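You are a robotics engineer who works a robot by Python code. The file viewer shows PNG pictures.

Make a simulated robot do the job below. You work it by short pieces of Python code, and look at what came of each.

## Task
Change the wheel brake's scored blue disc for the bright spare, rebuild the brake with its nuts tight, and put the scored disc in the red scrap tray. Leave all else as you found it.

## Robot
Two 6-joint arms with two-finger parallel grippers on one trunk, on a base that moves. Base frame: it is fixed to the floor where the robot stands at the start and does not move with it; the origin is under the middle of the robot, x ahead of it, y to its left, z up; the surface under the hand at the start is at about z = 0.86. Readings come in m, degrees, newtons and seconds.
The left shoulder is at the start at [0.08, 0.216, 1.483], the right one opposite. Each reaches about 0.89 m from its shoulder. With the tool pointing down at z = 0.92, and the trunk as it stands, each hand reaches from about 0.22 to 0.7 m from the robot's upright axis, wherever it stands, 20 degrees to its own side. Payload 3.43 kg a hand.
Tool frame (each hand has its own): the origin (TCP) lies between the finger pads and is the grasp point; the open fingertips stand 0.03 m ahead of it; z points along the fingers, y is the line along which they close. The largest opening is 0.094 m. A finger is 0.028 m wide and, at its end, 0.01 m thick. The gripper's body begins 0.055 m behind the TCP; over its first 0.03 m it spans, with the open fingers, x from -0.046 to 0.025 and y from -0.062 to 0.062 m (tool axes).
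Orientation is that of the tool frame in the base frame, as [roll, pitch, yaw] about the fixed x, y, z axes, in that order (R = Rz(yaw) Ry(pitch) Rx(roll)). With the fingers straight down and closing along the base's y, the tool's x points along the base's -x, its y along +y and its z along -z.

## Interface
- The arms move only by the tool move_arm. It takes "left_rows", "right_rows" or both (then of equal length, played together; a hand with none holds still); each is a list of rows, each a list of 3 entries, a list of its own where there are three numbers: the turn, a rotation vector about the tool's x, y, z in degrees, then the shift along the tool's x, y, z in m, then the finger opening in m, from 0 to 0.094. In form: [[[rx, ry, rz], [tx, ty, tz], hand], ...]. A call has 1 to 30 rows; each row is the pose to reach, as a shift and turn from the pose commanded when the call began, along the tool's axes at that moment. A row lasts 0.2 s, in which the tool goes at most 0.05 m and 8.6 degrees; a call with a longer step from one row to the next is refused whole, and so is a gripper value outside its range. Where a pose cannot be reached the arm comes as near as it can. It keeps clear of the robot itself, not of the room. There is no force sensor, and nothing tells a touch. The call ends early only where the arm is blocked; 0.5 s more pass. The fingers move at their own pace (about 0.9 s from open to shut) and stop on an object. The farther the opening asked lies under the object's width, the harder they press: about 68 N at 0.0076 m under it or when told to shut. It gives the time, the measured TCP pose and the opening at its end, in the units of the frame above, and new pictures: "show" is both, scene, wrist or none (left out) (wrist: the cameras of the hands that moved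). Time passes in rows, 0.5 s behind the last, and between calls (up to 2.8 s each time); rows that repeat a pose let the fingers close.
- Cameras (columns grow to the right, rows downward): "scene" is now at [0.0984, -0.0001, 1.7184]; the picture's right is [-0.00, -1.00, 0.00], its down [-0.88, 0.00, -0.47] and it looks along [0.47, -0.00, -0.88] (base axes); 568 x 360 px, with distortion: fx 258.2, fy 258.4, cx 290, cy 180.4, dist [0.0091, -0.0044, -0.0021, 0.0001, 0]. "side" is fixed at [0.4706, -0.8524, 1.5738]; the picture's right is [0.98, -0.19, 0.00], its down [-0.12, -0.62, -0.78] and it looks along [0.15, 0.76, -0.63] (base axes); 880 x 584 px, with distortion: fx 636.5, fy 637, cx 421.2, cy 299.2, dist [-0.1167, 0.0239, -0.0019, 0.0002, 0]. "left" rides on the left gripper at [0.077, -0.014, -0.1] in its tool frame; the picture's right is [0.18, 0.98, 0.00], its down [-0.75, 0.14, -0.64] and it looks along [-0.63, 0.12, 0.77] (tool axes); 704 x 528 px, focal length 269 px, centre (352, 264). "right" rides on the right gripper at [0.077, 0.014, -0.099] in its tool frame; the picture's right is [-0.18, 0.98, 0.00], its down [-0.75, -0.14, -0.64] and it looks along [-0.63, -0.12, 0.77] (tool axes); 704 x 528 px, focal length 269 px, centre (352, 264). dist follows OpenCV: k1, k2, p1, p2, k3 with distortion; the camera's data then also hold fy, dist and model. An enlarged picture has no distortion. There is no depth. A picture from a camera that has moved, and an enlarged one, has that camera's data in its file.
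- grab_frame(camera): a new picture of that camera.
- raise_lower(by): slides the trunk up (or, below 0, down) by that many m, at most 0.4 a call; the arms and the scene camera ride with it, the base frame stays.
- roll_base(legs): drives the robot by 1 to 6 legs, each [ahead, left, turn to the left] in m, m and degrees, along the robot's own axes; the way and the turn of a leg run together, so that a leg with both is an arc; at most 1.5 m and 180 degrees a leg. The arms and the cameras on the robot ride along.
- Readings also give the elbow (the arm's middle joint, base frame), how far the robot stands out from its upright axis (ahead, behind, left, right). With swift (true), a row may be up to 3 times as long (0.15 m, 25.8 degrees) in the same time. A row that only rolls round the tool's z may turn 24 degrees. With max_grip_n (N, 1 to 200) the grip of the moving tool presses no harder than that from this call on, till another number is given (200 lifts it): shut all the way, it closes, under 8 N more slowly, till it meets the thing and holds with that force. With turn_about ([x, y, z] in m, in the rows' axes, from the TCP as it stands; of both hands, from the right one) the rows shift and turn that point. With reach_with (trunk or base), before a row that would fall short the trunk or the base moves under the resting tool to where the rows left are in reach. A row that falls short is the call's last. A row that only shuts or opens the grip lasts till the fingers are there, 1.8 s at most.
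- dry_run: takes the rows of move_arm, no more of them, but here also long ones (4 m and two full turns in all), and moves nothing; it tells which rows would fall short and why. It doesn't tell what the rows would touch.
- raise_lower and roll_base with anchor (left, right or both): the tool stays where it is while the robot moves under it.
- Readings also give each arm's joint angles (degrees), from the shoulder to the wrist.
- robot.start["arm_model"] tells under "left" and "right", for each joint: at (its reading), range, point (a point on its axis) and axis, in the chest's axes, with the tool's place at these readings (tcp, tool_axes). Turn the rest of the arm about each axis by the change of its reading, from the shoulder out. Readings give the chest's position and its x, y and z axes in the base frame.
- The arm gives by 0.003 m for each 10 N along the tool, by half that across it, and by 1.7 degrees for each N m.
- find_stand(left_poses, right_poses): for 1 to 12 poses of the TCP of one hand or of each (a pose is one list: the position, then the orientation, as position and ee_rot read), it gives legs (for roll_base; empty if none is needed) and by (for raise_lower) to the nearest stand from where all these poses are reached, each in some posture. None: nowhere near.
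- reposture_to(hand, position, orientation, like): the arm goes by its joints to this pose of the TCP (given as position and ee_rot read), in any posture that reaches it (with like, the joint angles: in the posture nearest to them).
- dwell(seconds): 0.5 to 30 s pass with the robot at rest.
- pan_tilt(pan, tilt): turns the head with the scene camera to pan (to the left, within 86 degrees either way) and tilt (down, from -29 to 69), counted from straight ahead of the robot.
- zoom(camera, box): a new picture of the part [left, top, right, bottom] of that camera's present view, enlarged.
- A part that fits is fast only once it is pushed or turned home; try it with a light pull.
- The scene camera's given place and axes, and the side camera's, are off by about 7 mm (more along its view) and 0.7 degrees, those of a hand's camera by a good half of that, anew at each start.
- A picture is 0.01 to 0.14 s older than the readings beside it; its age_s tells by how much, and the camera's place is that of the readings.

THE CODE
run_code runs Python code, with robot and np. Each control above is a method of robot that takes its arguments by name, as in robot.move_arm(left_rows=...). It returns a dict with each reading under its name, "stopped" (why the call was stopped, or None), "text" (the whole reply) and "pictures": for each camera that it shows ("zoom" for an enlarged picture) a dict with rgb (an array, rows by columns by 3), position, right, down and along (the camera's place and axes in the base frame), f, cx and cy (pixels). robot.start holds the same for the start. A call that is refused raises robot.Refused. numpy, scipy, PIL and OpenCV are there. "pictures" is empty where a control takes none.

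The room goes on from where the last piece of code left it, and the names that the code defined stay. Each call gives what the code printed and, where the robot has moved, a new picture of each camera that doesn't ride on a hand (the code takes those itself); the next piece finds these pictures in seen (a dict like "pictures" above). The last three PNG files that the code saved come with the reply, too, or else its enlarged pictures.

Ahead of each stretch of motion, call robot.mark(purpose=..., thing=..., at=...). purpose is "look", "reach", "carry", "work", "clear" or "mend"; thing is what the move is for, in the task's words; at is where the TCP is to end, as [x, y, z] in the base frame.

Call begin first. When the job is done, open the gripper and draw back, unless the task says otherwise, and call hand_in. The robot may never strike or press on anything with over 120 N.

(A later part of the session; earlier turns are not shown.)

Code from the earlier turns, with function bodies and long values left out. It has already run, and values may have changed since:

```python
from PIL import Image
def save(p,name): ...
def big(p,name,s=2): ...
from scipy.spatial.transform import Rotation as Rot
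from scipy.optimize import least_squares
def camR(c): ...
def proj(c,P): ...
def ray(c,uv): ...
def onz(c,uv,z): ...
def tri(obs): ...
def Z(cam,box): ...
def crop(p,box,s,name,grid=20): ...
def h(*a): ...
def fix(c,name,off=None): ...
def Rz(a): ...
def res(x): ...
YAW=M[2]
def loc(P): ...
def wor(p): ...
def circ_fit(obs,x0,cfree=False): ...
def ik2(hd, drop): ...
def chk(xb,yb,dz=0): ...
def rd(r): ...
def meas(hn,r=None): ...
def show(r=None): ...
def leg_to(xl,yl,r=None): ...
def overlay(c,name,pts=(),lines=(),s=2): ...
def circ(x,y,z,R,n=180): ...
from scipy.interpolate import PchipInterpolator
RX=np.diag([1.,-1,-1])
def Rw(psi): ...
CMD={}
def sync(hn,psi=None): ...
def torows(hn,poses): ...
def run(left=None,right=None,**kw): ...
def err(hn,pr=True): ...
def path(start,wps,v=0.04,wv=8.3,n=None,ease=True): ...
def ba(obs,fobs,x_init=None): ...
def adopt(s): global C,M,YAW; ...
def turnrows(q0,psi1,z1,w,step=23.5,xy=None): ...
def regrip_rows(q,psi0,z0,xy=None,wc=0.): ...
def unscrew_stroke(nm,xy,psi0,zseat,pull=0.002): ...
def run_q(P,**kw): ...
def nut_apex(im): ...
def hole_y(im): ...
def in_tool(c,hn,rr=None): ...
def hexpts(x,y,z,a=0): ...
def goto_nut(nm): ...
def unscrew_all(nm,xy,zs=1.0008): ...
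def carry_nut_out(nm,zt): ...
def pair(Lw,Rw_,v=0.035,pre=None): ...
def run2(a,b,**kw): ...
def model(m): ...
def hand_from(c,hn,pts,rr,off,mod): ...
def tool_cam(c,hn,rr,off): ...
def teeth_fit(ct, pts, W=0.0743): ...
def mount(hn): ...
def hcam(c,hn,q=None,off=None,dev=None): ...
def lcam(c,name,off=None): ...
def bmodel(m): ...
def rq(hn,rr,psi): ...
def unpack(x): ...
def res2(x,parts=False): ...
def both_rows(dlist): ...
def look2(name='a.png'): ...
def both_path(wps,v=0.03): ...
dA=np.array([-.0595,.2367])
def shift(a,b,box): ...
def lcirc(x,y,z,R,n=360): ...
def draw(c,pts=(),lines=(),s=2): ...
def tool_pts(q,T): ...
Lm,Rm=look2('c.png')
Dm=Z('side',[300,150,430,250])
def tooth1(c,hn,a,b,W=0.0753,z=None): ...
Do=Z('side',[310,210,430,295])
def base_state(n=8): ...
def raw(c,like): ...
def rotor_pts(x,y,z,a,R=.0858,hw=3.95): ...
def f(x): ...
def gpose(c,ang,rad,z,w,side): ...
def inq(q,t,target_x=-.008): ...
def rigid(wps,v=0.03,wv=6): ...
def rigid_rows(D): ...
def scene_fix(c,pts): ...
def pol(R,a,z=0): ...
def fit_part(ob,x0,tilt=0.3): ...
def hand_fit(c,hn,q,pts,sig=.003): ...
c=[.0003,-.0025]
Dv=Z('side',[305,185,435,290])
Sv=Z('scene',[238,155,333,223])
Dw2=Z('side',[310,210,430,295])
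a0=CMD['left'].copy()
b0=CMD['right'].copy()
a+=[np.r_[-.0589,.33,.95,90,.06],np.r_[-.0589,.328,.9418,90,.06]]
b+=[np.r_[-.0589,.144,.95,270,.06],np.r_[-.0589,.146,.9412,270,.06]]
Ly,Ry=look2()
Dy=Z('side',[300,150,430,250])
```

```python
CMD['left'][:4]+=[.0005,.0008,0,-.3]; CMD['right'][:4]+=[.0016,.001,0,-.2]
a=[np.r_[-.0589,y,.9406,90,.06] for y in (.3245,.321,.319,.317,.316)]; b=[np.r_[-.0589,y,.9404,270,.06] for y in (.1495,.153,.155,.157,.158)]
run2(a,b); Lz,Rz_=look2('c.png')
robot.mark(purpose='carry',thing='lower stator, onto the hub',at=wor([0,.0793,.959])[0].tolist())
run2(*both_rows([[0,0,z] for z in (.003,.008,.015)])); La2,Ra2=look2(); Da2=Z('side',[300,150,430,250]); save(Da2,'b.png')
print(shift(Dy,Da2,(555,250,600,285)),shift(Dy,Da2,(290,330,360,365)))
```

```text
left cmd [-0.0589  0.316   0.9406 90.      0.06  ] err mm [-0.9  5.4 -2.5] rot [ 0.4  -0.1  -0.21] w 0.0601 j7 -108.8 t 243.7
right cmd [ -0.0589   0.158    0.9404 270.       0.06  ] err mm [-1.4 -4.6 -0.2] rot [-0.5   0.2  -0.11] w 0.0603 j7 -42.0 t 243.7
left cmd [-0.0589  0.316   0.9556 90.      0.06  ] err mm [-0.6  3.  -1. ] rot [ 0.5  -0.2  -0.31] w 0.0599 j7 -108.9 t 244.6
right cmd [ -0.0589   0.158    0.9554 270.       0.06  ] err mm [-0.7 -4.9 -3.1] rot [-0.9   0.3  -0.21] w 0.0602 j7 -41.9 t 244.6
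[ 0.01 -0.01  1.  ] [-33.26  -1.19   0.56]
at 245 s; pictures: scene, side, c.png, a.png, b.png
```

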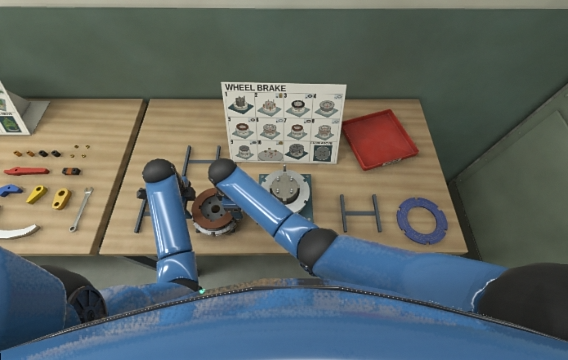

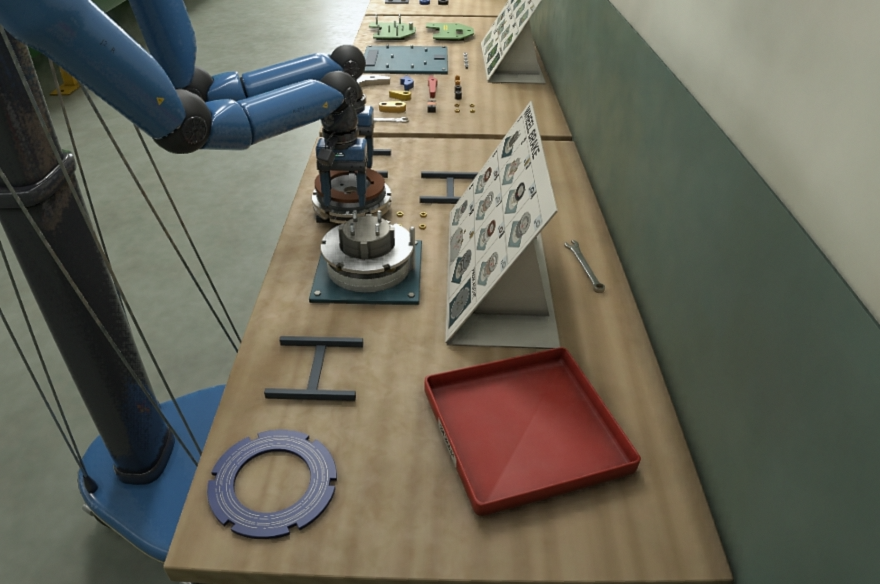

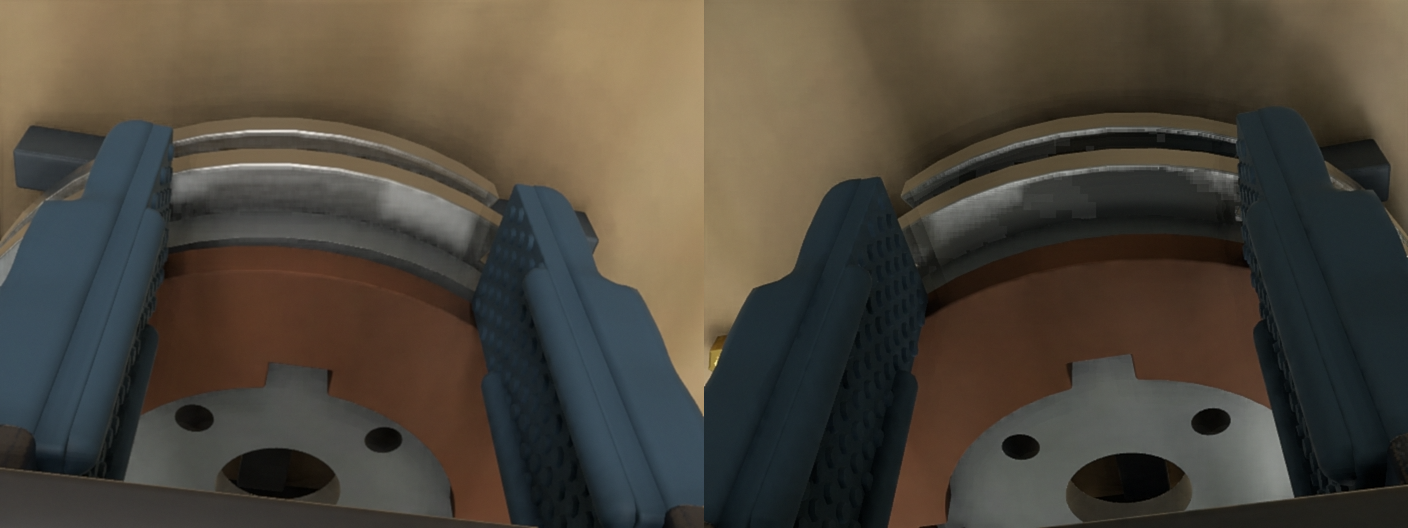

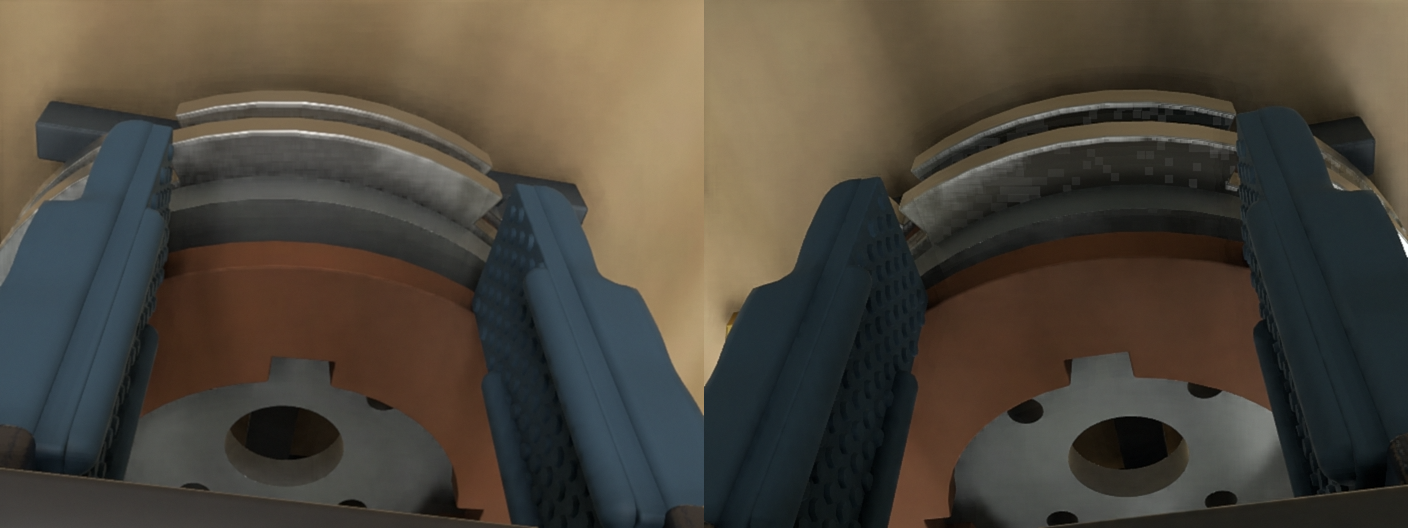

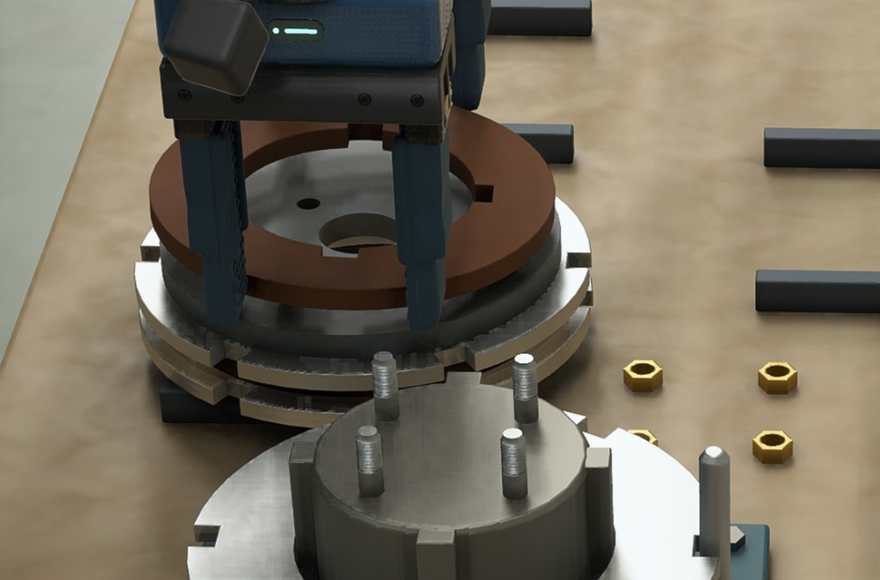

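```python
z0=CMD['left'][2]; e=-dA
D=both_path([[e[0]*.05,-.012,.04],[e[0]*.35,-.085,1.027-z0],[e[0]*.8,-.19,1.028-z0],[e[0],e[1],1.021-z0]],v=0.025)
D+=[np.r_[e,1.012-z0],np.r_[e,1.003-z0],np.r_[e,.998-z0],np.r_[e,.9965-z0]]
print(np.array(D).round(3)); run2(*both_rows(D))
Lb2,Rb2=look2(); Db2=Z('side',[305,185,435,290]); big(Db2,'c.png'); Sb2=Z('scene',[238,155,333,223]); big(Sb2,'b.png')
```

```text
[[ 0.    -0.001  0.012]
 [ 0.002 -0.009  0.034]
 [ 0.006 -0.024  0.051]
 [ 0.011 -0.044  0.062]
 [ 0.016 -0.066  0.069]
 [ 0.022 -0.089  0.071]
 [ 0.028 -0.112  0.072]
 [ 0.033 -0.135  0.072]
 [ 0.039 -0.157  0.072]
 [ 0.045 -0.18   0.072]
 [ 0.051 -0.203  0.072]
 [ 0.057 -0.226  0.068]
 [ 0.06  -0.237  0.065]
 [ 0.06  -0.237  0.056]
 [ 0.06  -0.237  0.047]
 [ 0.06  -0.237  0.042]
 [ 0.06  -0.237  0.041]]
left cmd [ 0.0006  0.0793  0.9965 90.      0.06  ] err mm [ 0.1  2.6 -0.7] rot [-0.2  -0.2   0.09] w 0.0599 j7 -73.2 t 248.4
right cmd [  0.0006  -0.0787   0.9963 270.       0.06  ] err mm [-2.2 -0.6  0.8] rot [-0.2   0.2  -0.11] w 0.0599 j7 -69.8 t 248.4
at 248 s; pictures: scene, side, a.png, c.png, b.png
```

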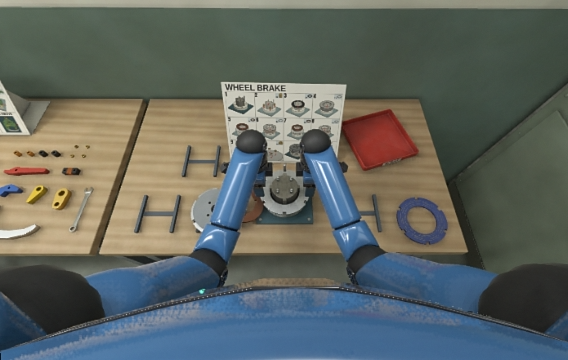

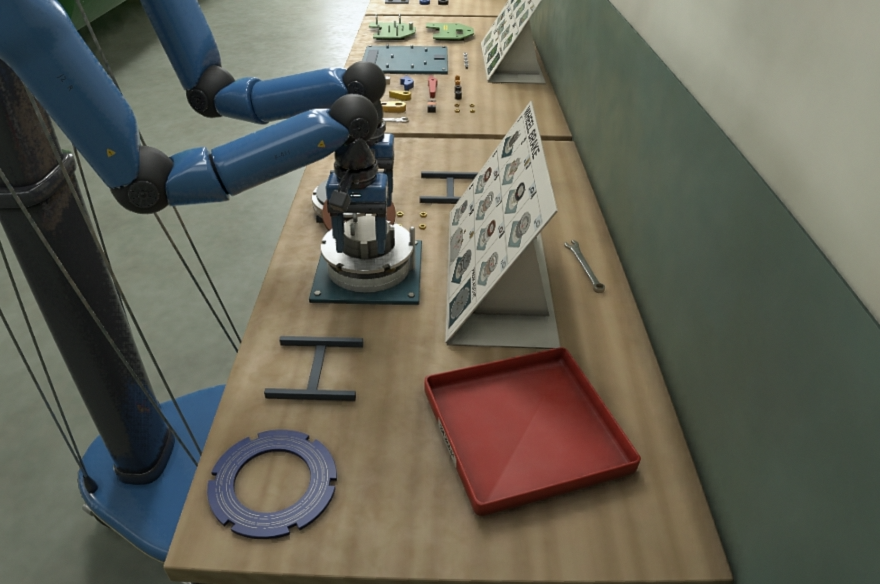

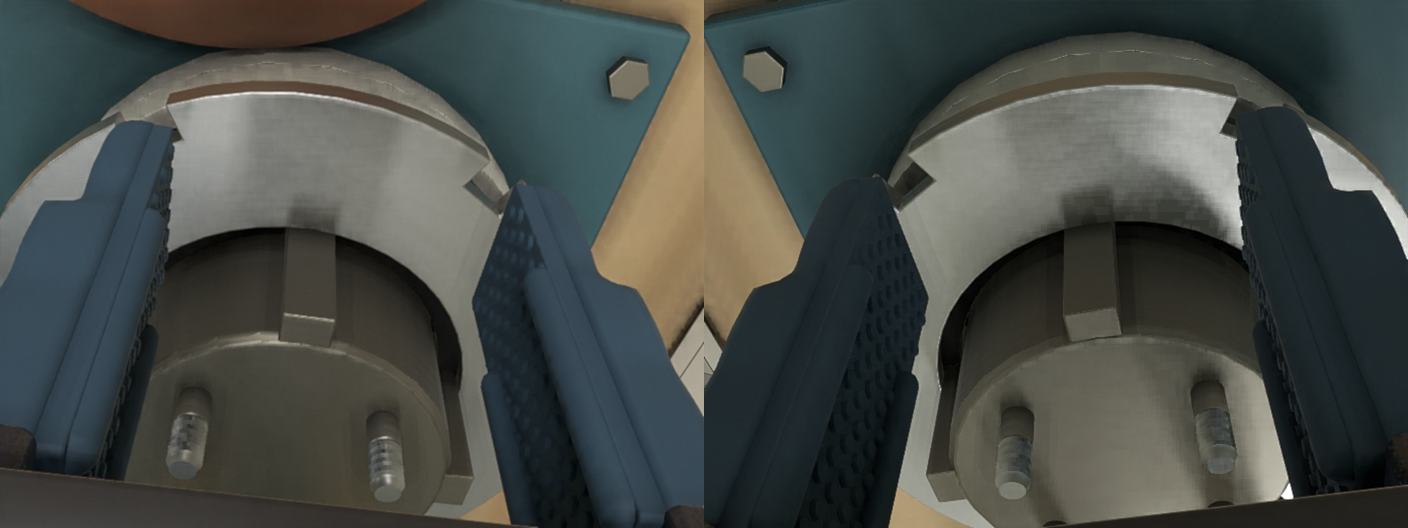

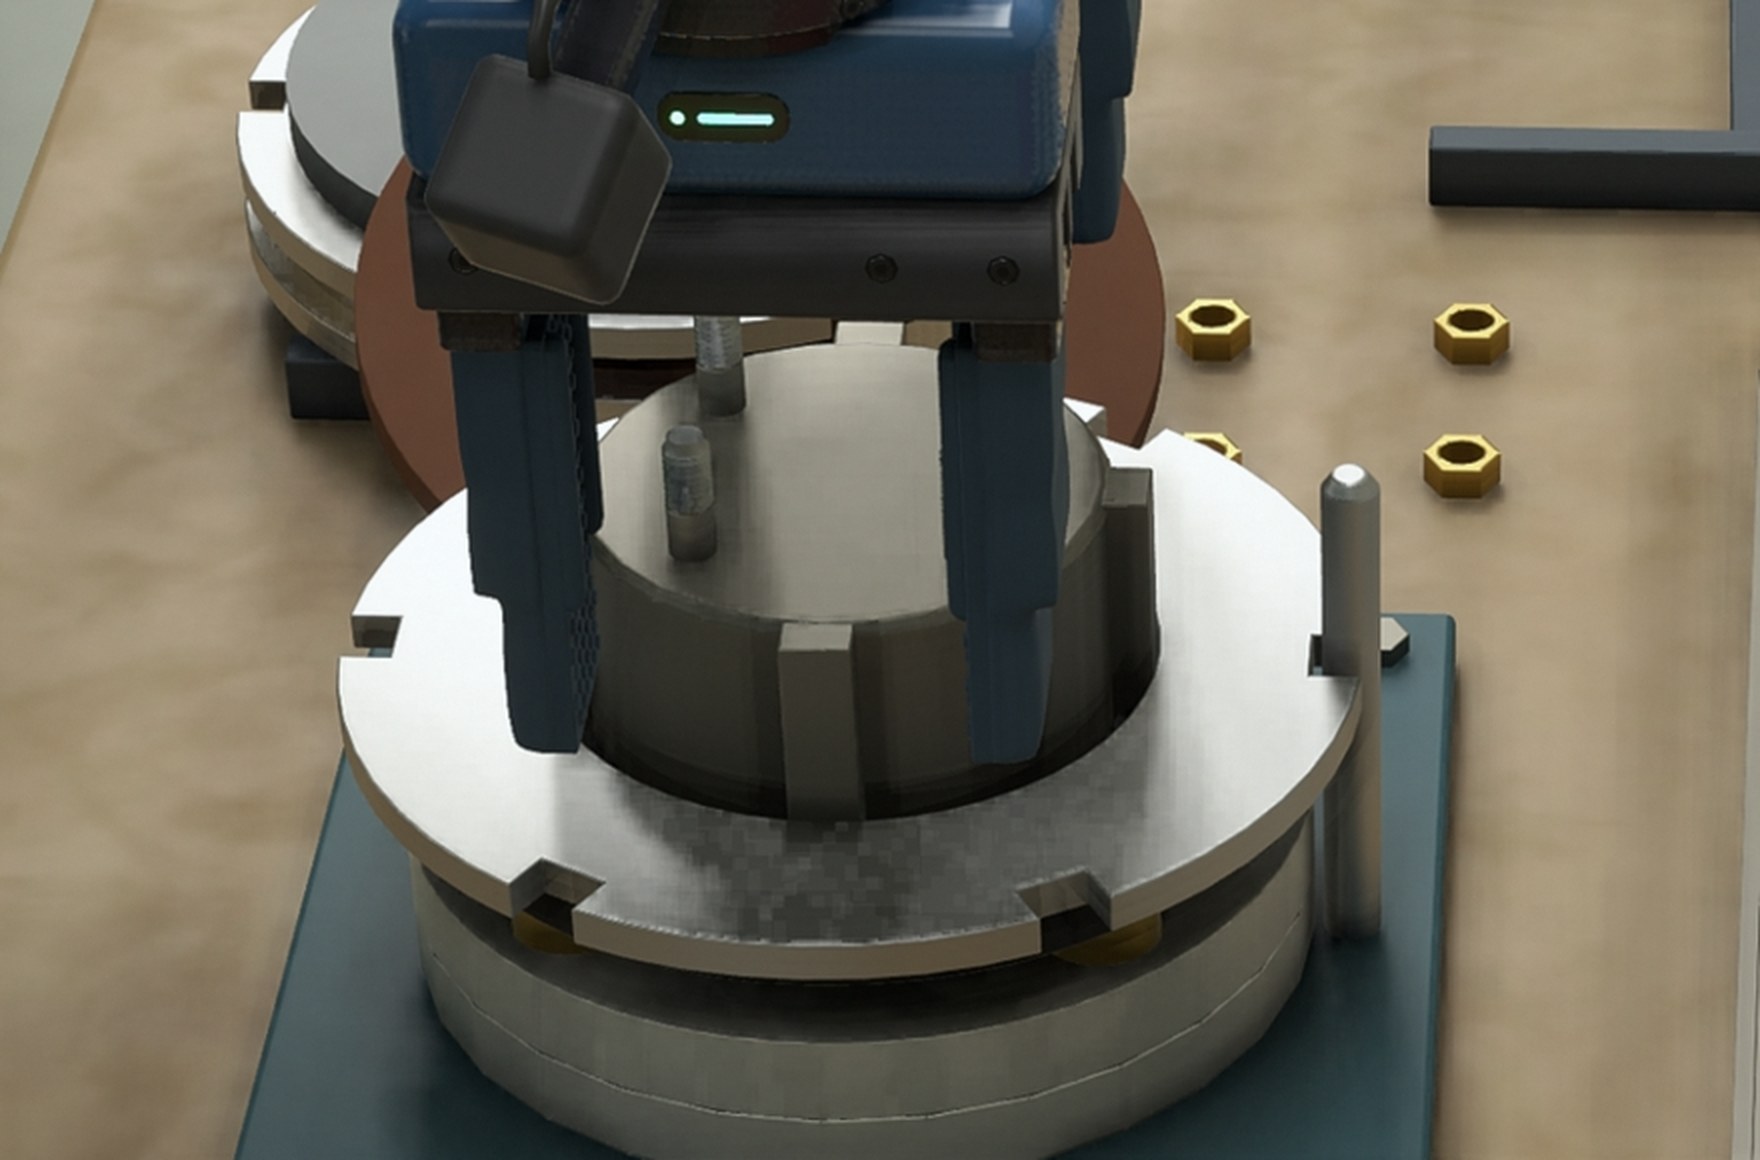

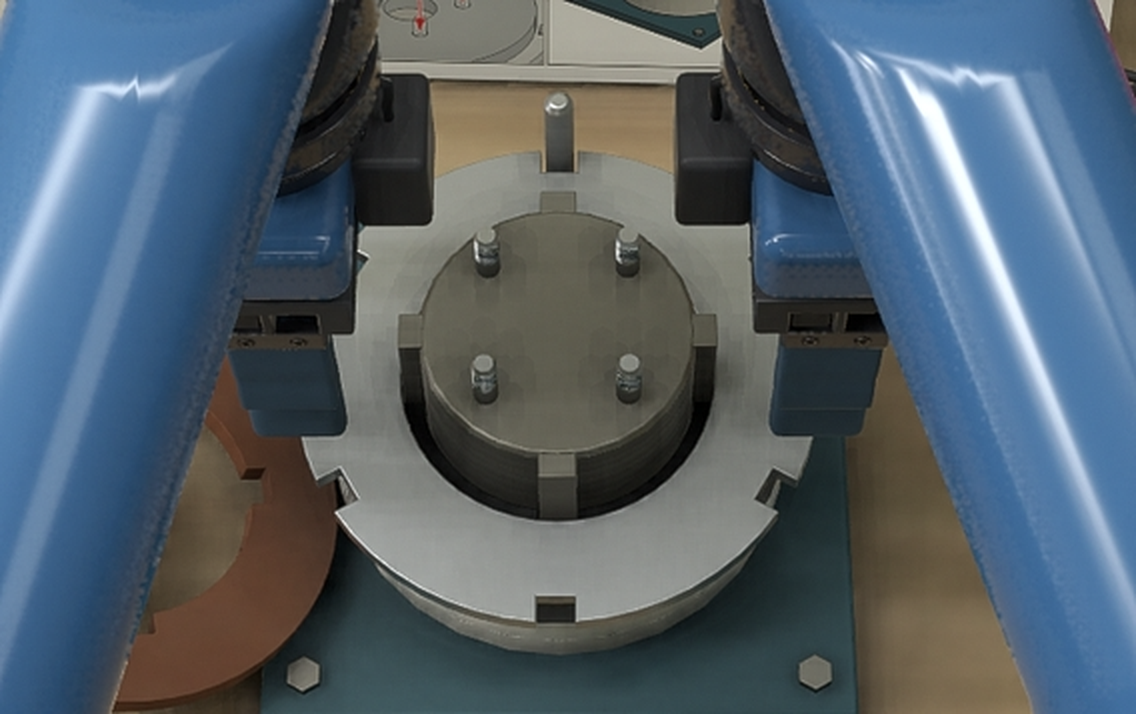

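```python
r=robot.grab_frame(camera='left'); Lf2=r['pictures']['left']; big(Lf2,'a.png')
Sf2=Z('scene',[185,165,290,245]); big(Sf2,'b.png'); Df2=Z('side',[300,155,420,245]); big(Df2,'c.png')
```

```text
at 248 s; pictures: a.png, b.png, c.png
```

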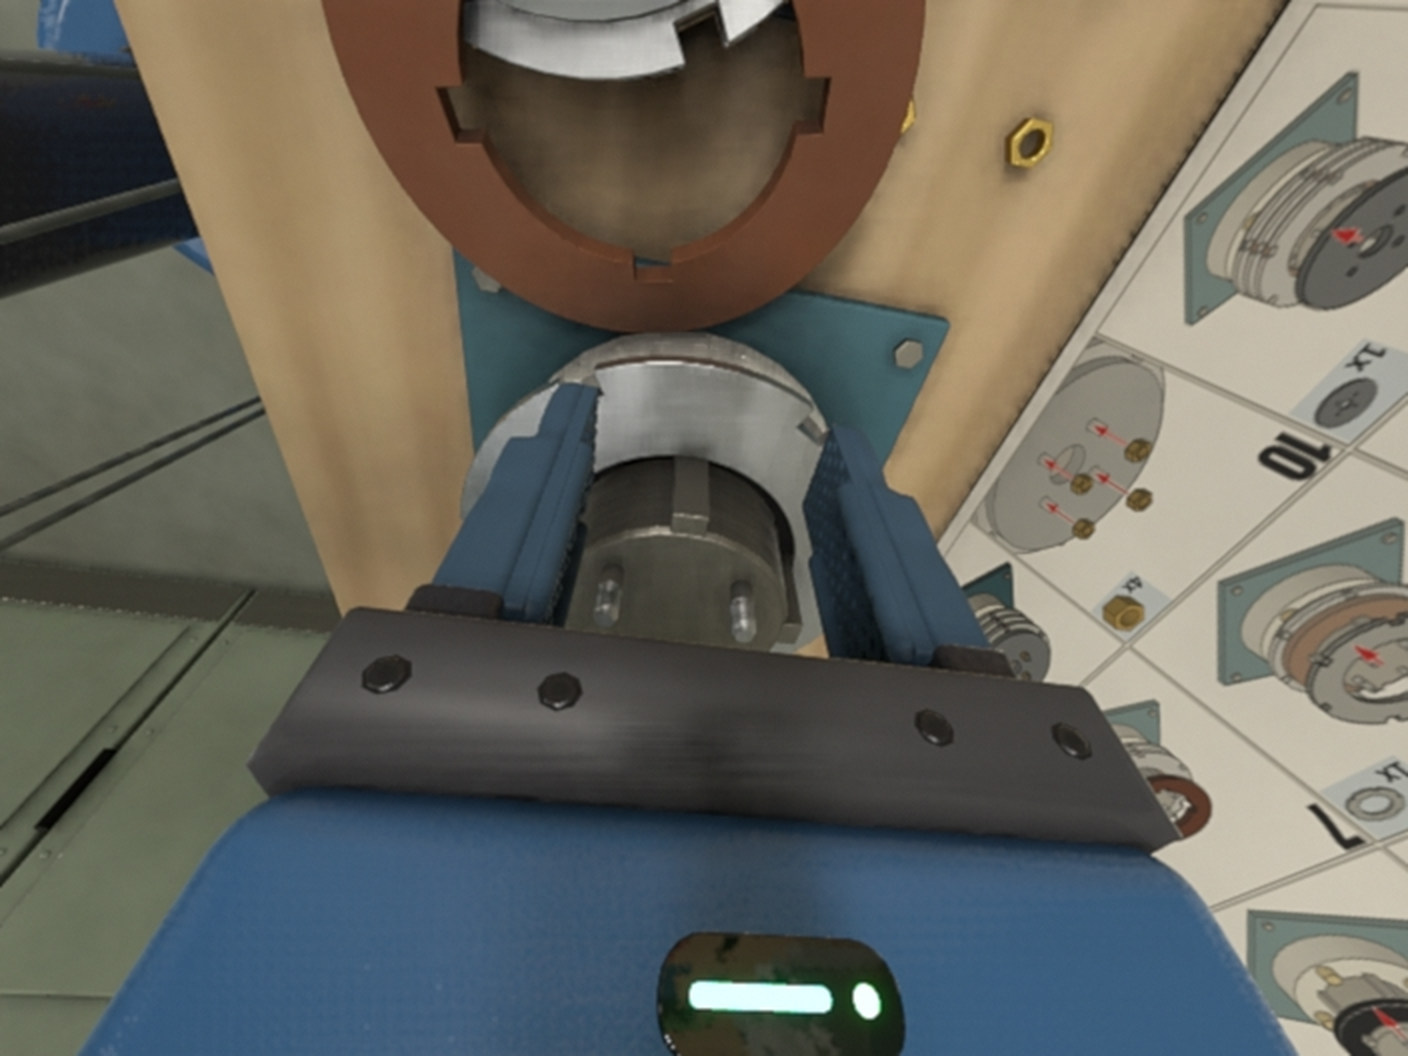

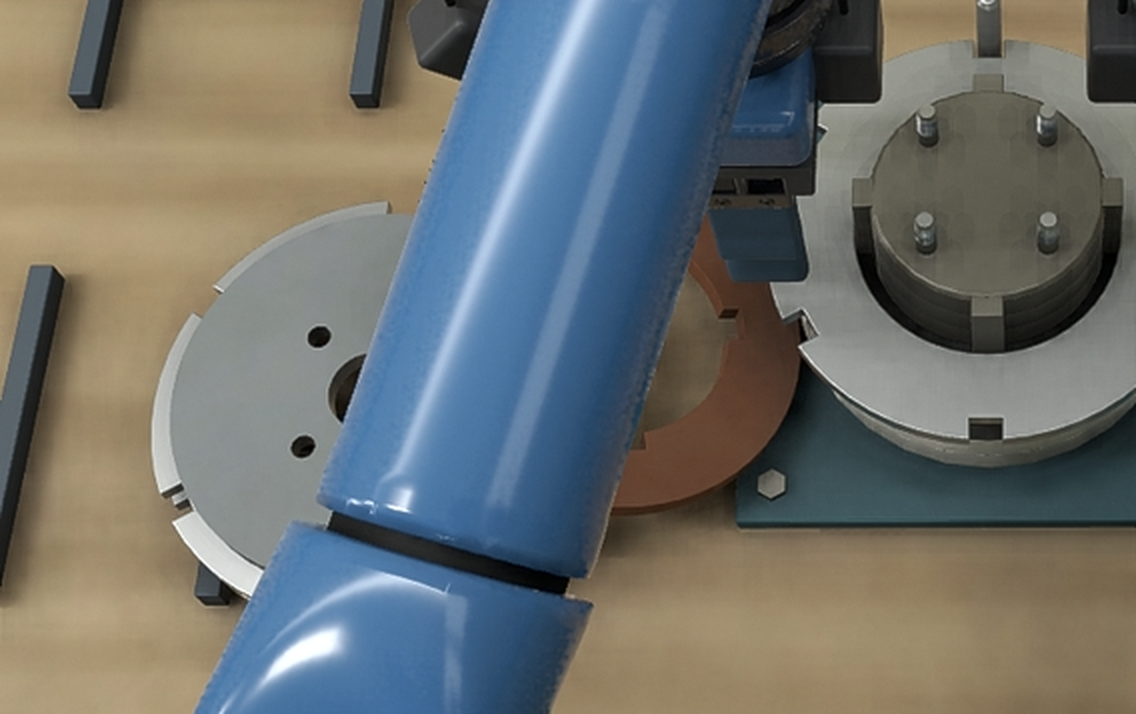

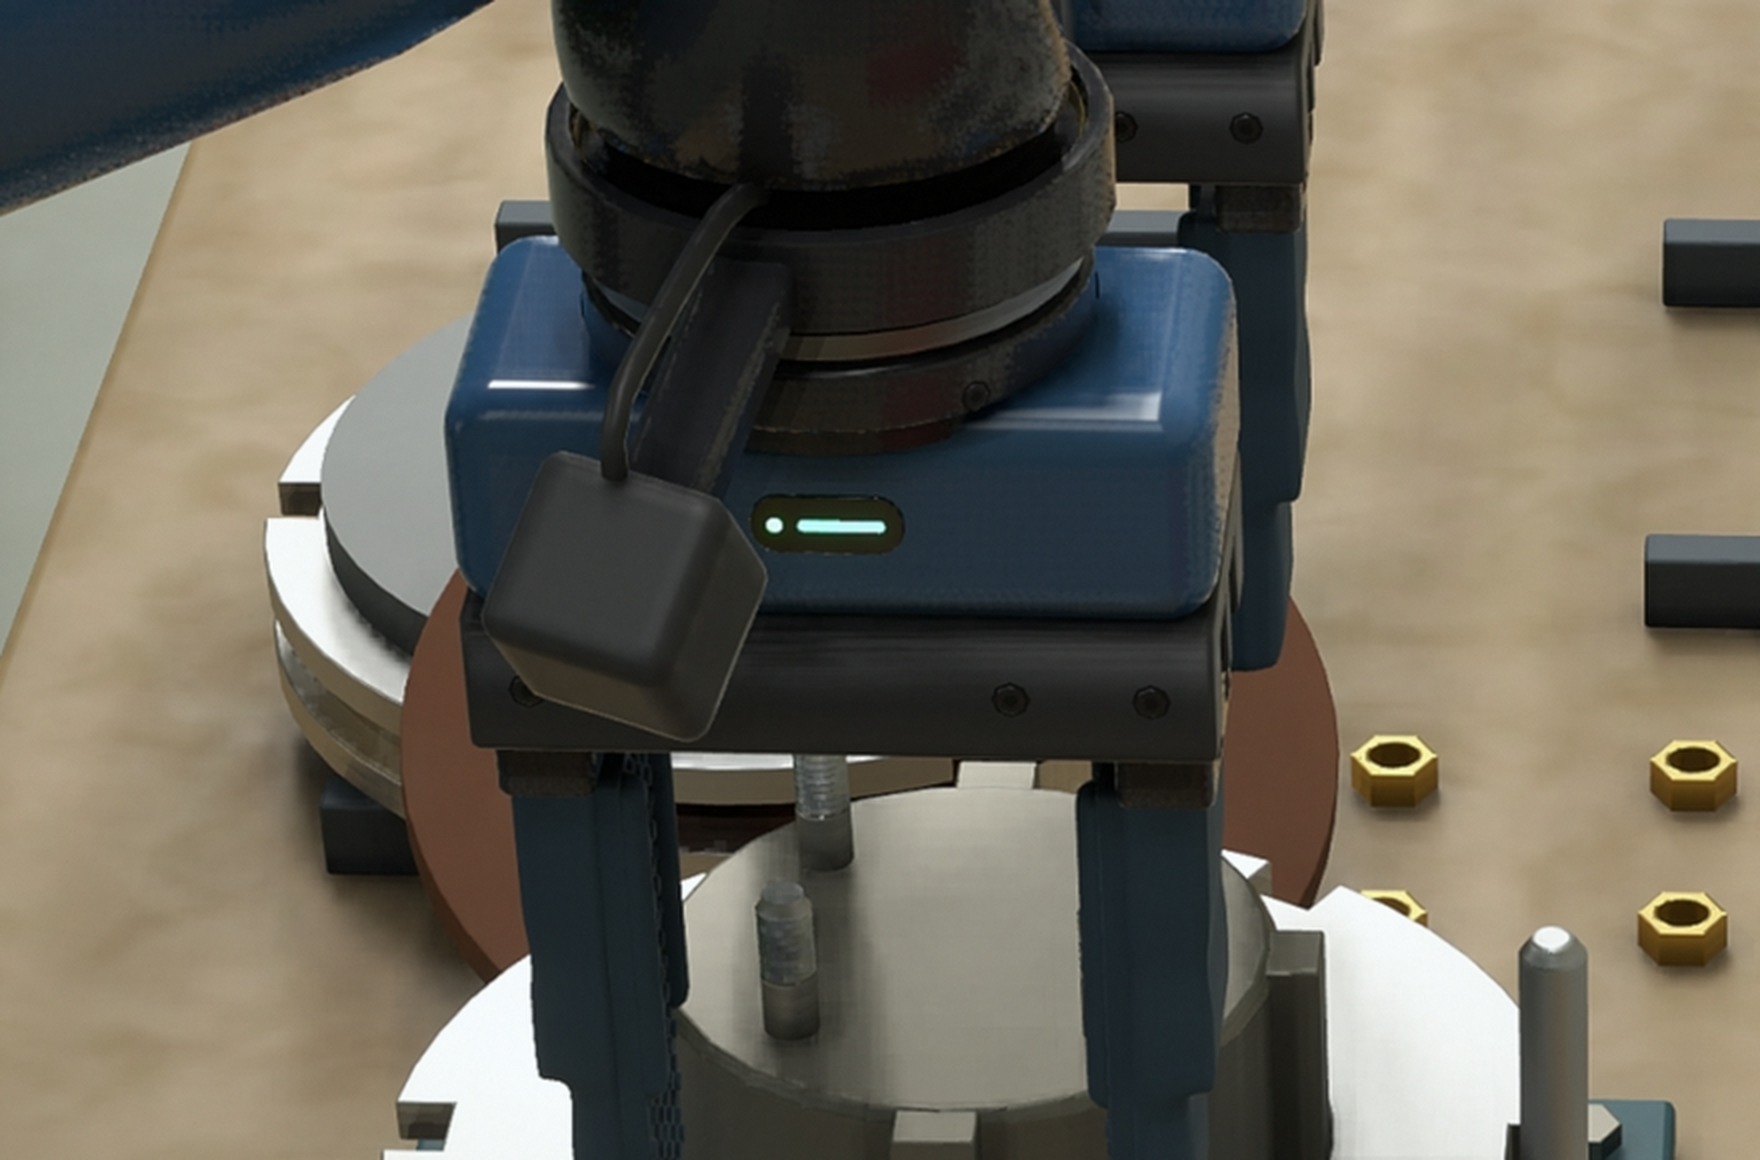

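```python
pl_=hand_fit(Lb2,'left',CMD['left'],[('bFL',(629,79)),('sNL',(182,468)),('sFL',(388,493))])
pr_=hand_fit(Rb2,'right',CMD['right'],[('bFR',(59,72)),('sFR',(308,490)),('sNR',(517,464))])
qL=CMD['left'].copy(); qL[:3]=pl_
lf=hcam(Lf2,'left',qL); sf=scene_fix(Sf2,[('sFL',h(925,112)),('sFR',h(1047,112)),('sNL',h(924,220)),('sNR',h(1048,219)),('bNL',h(771,482))]); df=lcam(Df2,'side')
NO,NI,NW=.0523,.0442,.0068
def npt(a,r,s): return Rz(a)@np.array([r,s*NW,0])
ob=[(lf,npt(180,NO,-1),h(435,88)),(lf,npt(180,NO,1),h(455,143)),(lf,npt(180,NI,1),h(484,141)),(lf,npt(0,NO,1),h(831,77)),(lf,npt(0,NO,-1),h(824,133)),(lf,npt(0,NI,1),h(804,77)),(lf,npt(0,NI,-1),h(794,132)),
    (lf,npt(270,NO,-1),h(633,283)),(lf,npt(270,NO,1),h(675,282)),(lf,npt(270,NI,-1),h(632,256)),(lf,npt(270,NI,1),h(672,259)),(sf,npt(180,NO,1),h(646,448)),(sf,npt(270,NO,1),h(738,310)),(sf,npt(180,NI,1),h(645,433))]
def fit_part2(ob,x0):
    def f(x):
        Q=Rot.from_rotvec(np.radians([x[4],x[5],0])).as_matrix()@Rz(x[3])
        return np.concatenate([proj(c,x[:3]+Q@p)[0]-uv for c,p,uv in ob])/.6
    s=least_squares(f,x0,x_scale=[.001]*3+[.1]*3,loss='soft_l1'); print('part mm',(s.x[:3]*1000).round(1),'deg',s.x[3:].round(2),'res',s.fun.round(1)); return s.x
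XS=fit_part2(ob,[-.03,.145,.905,0,20,0]); QS=Rot.from_rotvec(np.radians([XS[4],XS[5],0])).as_matrix()@Rz(XS[3])
rings=[XS[:3]+lcirc(0,0,z,R)@QS.T for z,R in((0,.0755),(0,.0447),(-.0095,.0755))]
print('lowest',rings[2][rings[2][:,2].argmin()],'normal',QS[:,2])
draw(df,[],rings).save('a.png'); draw(sf,[],rings).save('b.png')
print('pack shift',shift(Dy,Z('side',[300,150,430,250]),(130,230,175,300)))
```

```text
left pose [  0.7  79.5 995.8] rot [ 0.03 -0.06 -0.01] [ 0.4  0.3  0.2  0.8 -0.5 -1.1  0.   0.1 -0.7  0.2 -0.3 -0.1]
right pose [ -1.1 -79.7 997.2] rot [-0.07  0.11 -0.13] [ 0.1 -0.6  0.3  0.3 -0.4  0.3 -0.6 -0.3  0.9 -0.4  0.7 -0.8]
scene shift [-0.6 -0.4  1. ] [ 1.1 -0.9 -0.5 -1.2 -0.3  0.  -0.6  1.   0.3  1.2 -0.4 -0.3  0.7]
part mm [-31.5 147.1 907.4] deg [11.21 20.95  4.74] res [-0.4 -1.6  0.9  0.2  0.3  1.3  0.4 -1.  -1.4  0.7 -2.8 -0.3 -0.1  2.2  1.9 -2.2 -1.6 -2.2  0.2  3.  -0.4 -0.3  0.1  0.2  0.7 -2.5 -1.3 -3.6]
lowest [-0.0162  0.0821  0.8709] normal [ 0.0808 -0.3572  0.9305]
pack shift [0.47 0.16 0.8 ]
at 248 s; pictures: a.png, b.png
```

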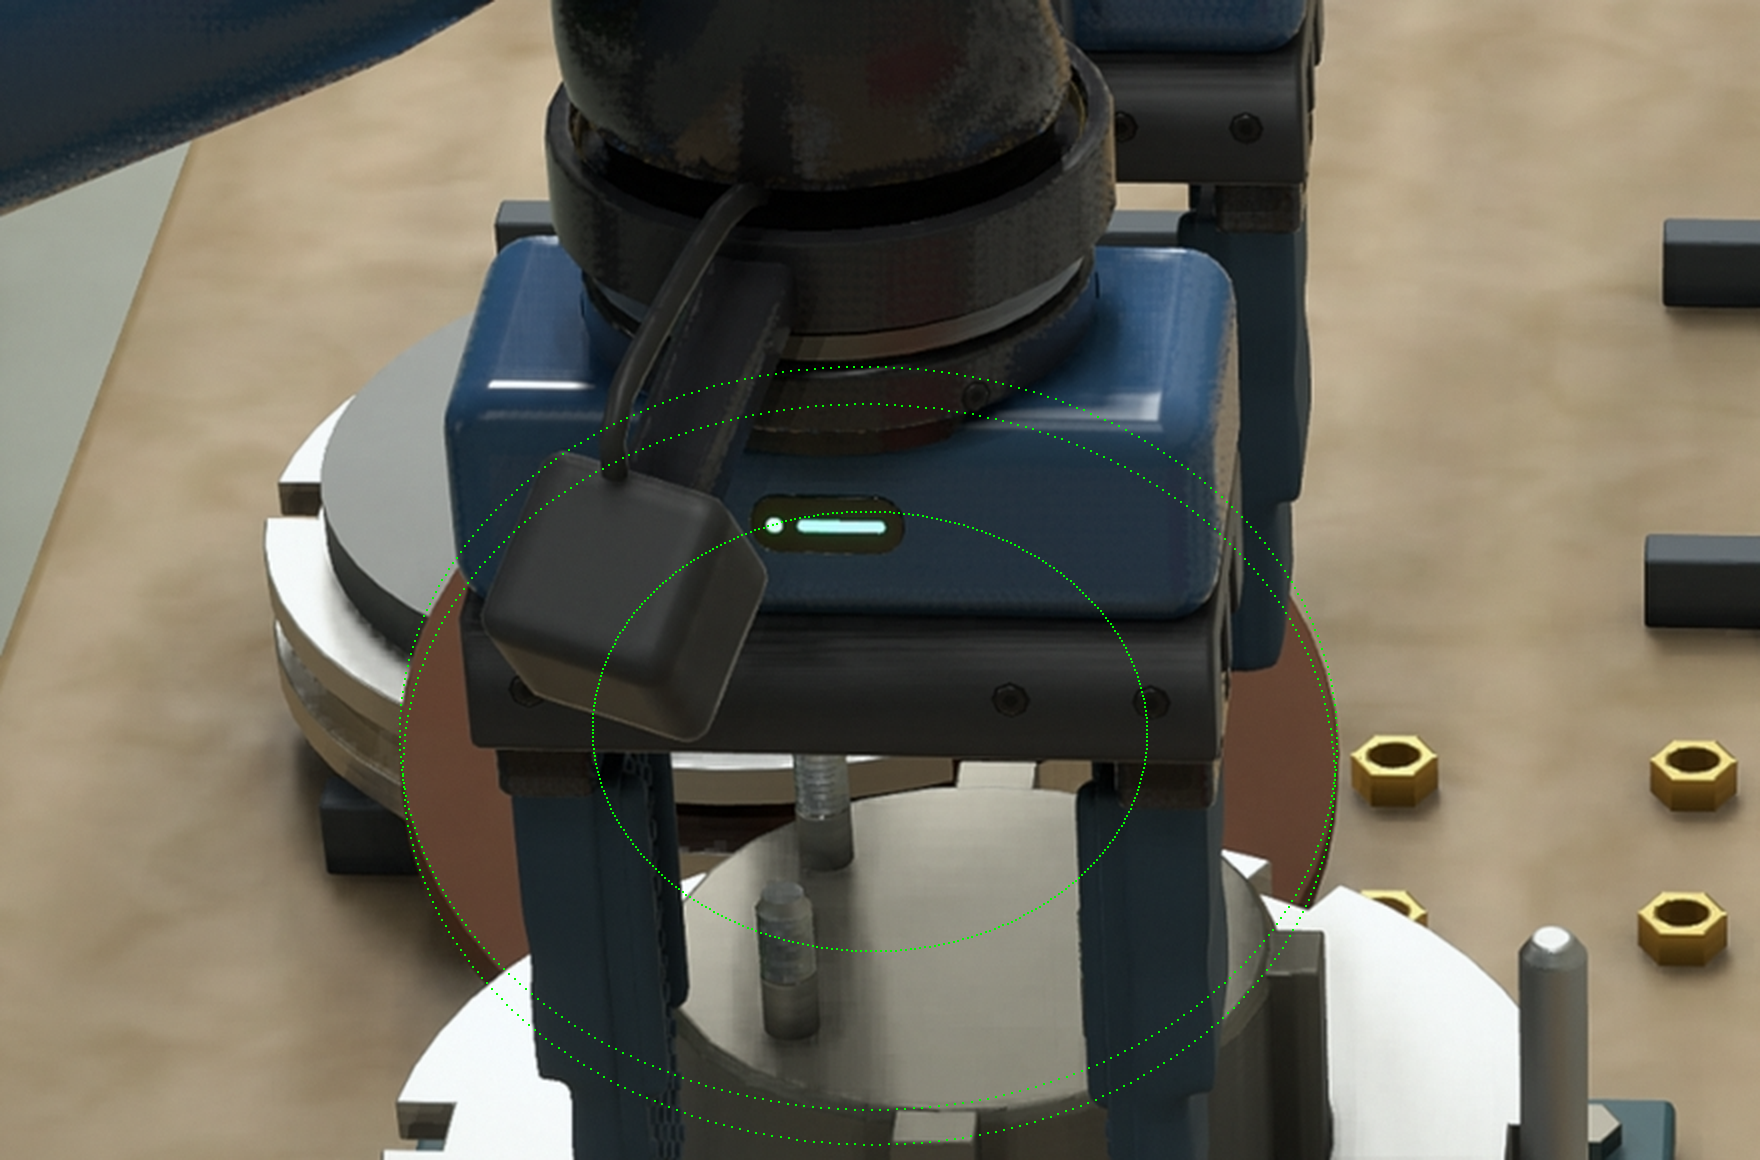

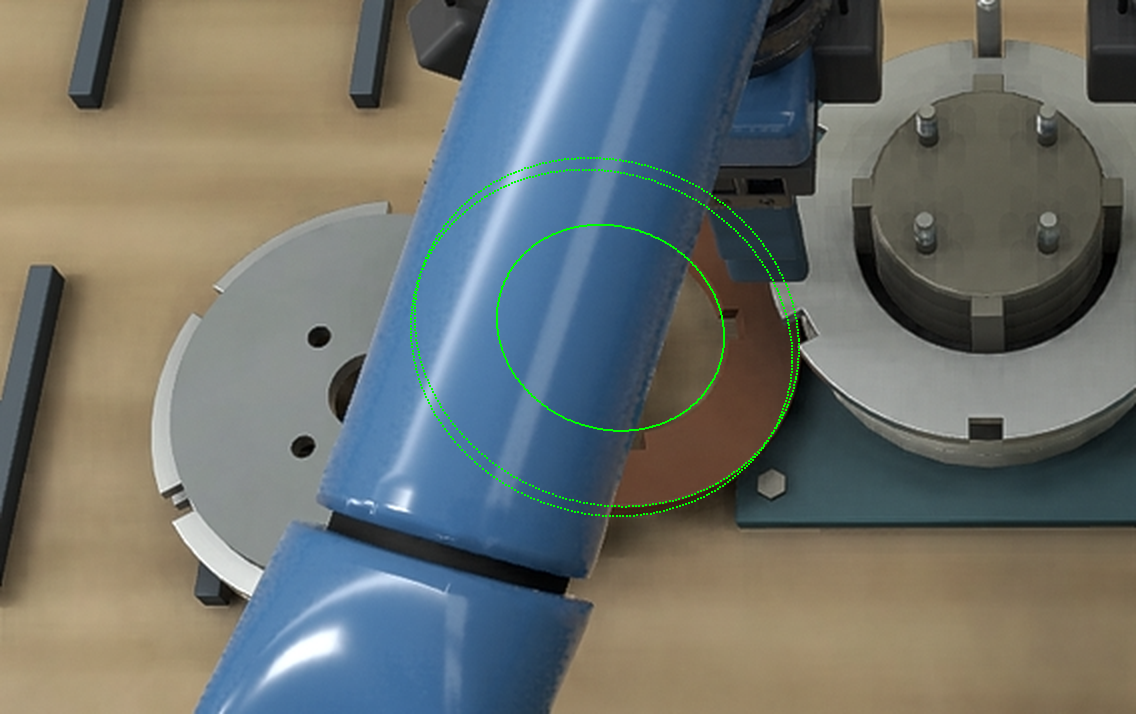

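```python
from scipy.spatial.transform import Slerp
def q2T(q): return np.array(q[:3],float),Rz(q[3])@RX
GT={}
def Trows(T0,Ts,ws):
    p0,R0=T0
    return [[np.degrees(Rot.from_matrix(R0.T@R).as_rotvec()).tolist(),(R0.T@(p-p0)).tolist(),float(w)] for (p,R),w in zip(Ts,ws)]
def Tpath(T0,w0,wps,v=.03,wv=7,n=None):
    # wps: list of (p,R,w); smooth in position and in rotation vector about T0
    X=np.array([np.r_[T0[0],0,0,0,w0]]+[np.r_[p,np.degrees(Rot.from_matrix(R@T0[1].T).as_rotvec()),w] for p,R,w in wps])
    cost=lambda Q:np.maximum(np.linalg.norm(np.diff(Q[:,:3],axis=0),axis=1)/v,np.linalg.norm(np.diff(Q[:,3:6],axis=0),axis=1)/wv)
    s=np.r_[0,np.cumsum(np.maximum(cost(X),.3))]; f=PchipInterpolator(s,X); tt=np.linspace(0,s[-1],600); S=np.r_[0,np.cumsum(np.maximum(cost(f(tt)),1e-6))]
    N=n or int(np.ceil(S[-1]+1)); w=np.ones(N); w[0]=w[-1]=.5; Q=f(np.interp(np.cumsum(w)/w.sum()*S[-1],S,tt))
    return [(q[:3],Rot.from_rotvec(np.radians(q[3:6])).as_matrix()@T0[1]) for q in Q],[q[6] for q in Q]
def box(x,y,z,n=7): return np.array(np.meshgrid(np.linspace(*x,n),np.linspace(*y,n),np.linspace(*z,n))).reshape(3,-1).T
def hand_pts(T,w,hn='left'):
    P=[box((-.014,.014),(s*w/2,s*(w/2+.010)),(.008,.03)) for s in(-1,1)]+[box((-.014,.014),(s*w/2,s*(w/2+.016)),(-.055,.008)) for s in(-1,1)]
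    P+=[box((-.046,.025),(-.062,.062),(-.11,-.055),11),box((.06,.1),(-.035,.035),(-.125,-.078))]
    return T[0]+np.vstack(P)@T[1].T
def dcyl(P,c,R,z0,z1):
    dr=np.hypot(P[:,0]-c[0],P[:,1]-c[1])-R; dz=np.maximum(z0-P[:,2],P[:,2]-z1)
    return np.where((dr>0)&(dz>0),np.hypot(dr,dz),np.maximum(dr,dz)).min()
OBS={'TP':((-.059,.237),.076,.897,.9085),'R':((-.059,.237),.0865,.874,.8975),'spare':((0,0),.0865,.919,.9255),'house':((0,0),.079,.87,.919),'hub':((0,0),.0515,.87,.96),'pin':((.0843,0),.005,.87,.963),'bolt':((-.085,.085),.007,.86,.875),'table':((0,0),2,0,.861)}
for i,(a,b) in enumerate(((1,1),(1,-1),(-1,1),(-1,-1))): OBS['stud%d'%i]=((a*.0226,b*.0226),.004,.95,.9822)
def clear(P):
    d={k:dcyl(P,*v) for k,v in OBS.items()}; return [(k,round(d[k]*1000,1)) for k in sorted(d,key=d.get)[:3]]
def grip_T(al,up=0):
    R=QS@Rz(al-90)@RX   # tool y along the ring's radius, pointing inward
    return XS[:3]+QS@(pol(.059,al)+[0,0,.0215+up]),R
for al in (165,180,192,195,200,210):
    T=grip_T(al); print(al,T[0],clear(hand_pts(T,.046)),clear(hand_pts(grip_T(al,.03),.046)))
```

```text
165 [-0.0884  0.1422  0.9336] [('TP', np.float64(-1.4)), ('R', np.float64(4.7)), ('hub', np.float64(28.4))] [('TP', np.float64(27.5)), ('R', np.float64(34.1)), ('hub', np.float64(35.4))]
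180 [-0.0876  0.1279  0.928 ] [('TP', np.float64(3.2)), ('R', np.float64(4.1)), ('hub', np.float64(26.9))] [('TP', np.float64(28.0)), ('R', np.float64(34.0)), ('hub', np.float64(34.3))]
192 [-0.0841  0.1169  0.9235] [('R', np.float64(4.3)), ('TP', np.float64(8.9)), ('hub', np.float64(24.5))] [('TP', np.float64(29.6)), ('hub', np.float64(32.1)), ('stud2', np.float64(32.9))]
195 [-0.0829  0.1143  0.9224] [('R', np.float64(4.7)), ('TP', np.float64(10.3)), ('bolt', np.float64(21.1))] [('TP', np.float64(30.2)), ('hub', np.float64(30.7)), ('stud2', np.float64(31.2))]
200 [-0.0805  0.1101  0.9206] [('R', np.float64(4.5)), ('TP', np.float64(12.7)), ('bolt', np.float64(14.3))] [('stud2', np.float64(27.3)), ('hub', np.float64(27.9)), ('TP', np.float64(31.3))]
210 [-0.0746  0.1025  0.9171] [('bolt', np.float64(4.2)), ('R', np.float64(7.2)), ('hub', np.float64(10.6))] [('stud2', np.float64(18.2)), ('hub', np.float64(20.0)), ('spare', np.float64(21.4))]
at 248 s; pictures: none, as the robot has not moved
```

```python
CMD['left'][:3]=[.0005,.0797,.9962]; CMD['right'][:3]=[-.001,-.0795,.997]
GT['left']=q2T(CMD['left']); GW={'left':.06}
AL=183
Tg=grip_T(AL); Tp=grip_T(AL,.03); Tp2=grip_T(AL,.014)
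mid=(np.array([-.05,.115,.985]),Rot.from_rotvec(Rot.from_matrix(Tg[1]@GT['left'][1].T).as_rotvec()*.6).as_matrix()@GT['left'][1])
Ts,ws=Tpath(GT['left'],.06,[(*mid,.05),(*Tp,.046),(*Tp2,.046)],v=.025,wv=6)
print([clear(hand_pts(T,w))[0] for T,w in zip(Ts,ws)])
b=path(CMD['right'],[[0,-.125,1.0,270,.06]],n=len(Ts))
print(robot.dry_run(left_rows=Trows(GT['left'],Ts+[Tg],ws+[.046]))['text'])
```

```text
[('hub', np.float64(27.7)), ('spare', np.float64(37.1)), ('spare', np.float64(38.0)), ('spare', np.float64(38.6)), ('TP', np.float64(40.8)), ('TP', np.float64(23.7)), ('TP', np.float64(13.1))]
every row is in reach
at 248 s; pictures: scene, side
```

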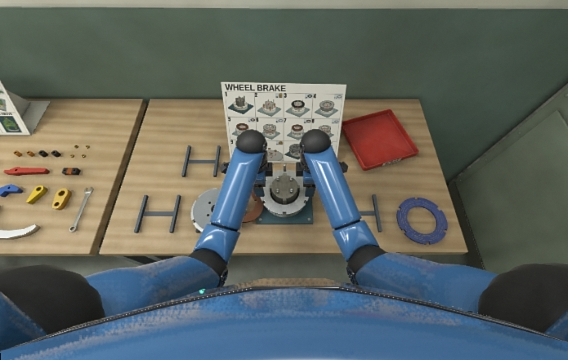

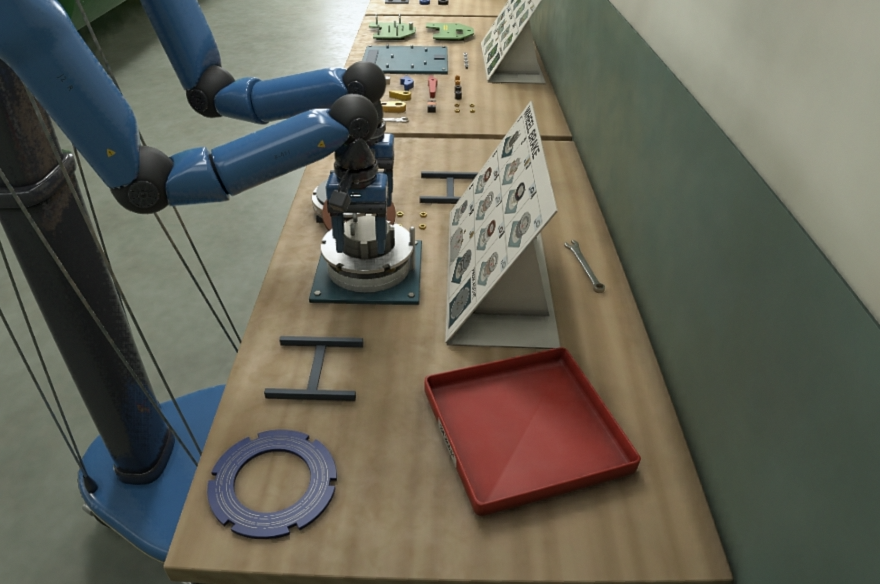

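```python
def runT(Ts,ws,right=None,hn='left',**kw):
    a={hn+'_rows':Trows(GT[hn],Ts,ws)}
    if right is not None: a['right_rows']=torows('right',right)
    r=rd(robot.move_arm(**a,**kw)); GT[hn]=Ts[-1]; GW[hn]=ws[-1]
    if right is not None: CMD['right']=np.array(right[-1],float)
    p,R=meas(hn); print(hn,'err',((loc(p)[0]-GT[hn][0])*1000).round(1),np.degrees(Rot.from_matrix(Rz(-YAW)@R@GT[hn][1].T).as_rotvec()).round(2),'w',r[hn+'_grip_width'],r[hn+'_joint angles'],r['time_s'],r['trunk travel left (down, up)'])
    extra=[l for l in r['text'].split('\n') if not any(l.startswith(s) for s in('time_s','left','right','trunk travel','robot x','stands out','chest','head pan'))]
    if extra: print(extra)
    return r
def hcamT(c,hn,T):
    c2=hcam(c,hn); c2['position']=T[0]+T[1]@c2['position']
    for k in('right','down','along'): c2[k]=T[1]@c2[k]
    return c2
robot.mark(purpose='mend',thing='lower stator (slipped), pick it up again',at=wor(Tg[0])[0].tolist())
runT(Ts,ws,right=b)
Lg2=Z('left',[200,90,640,420]); draw(hcamT(Lg2,'left',GT['left']),[XS[:3]+QS@npt(a,r_,s) for a in(180,270) for r_ in(NO,NI) for s in(-1,1)],rings).save('a.png'); save(Z('side',[300,155,420,245]),'b.png')
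```

```text
left err [0.4 1.  0. ] [ 0.13  0.01 -0.04] w 0.046 [-24.5, 2.3, 0.0, 92.5, -17.9, -107.4, -54.7] 250.3 [-0.833, 0.007]
at 250 s; pictures: scene, side, a.png, b.png
```

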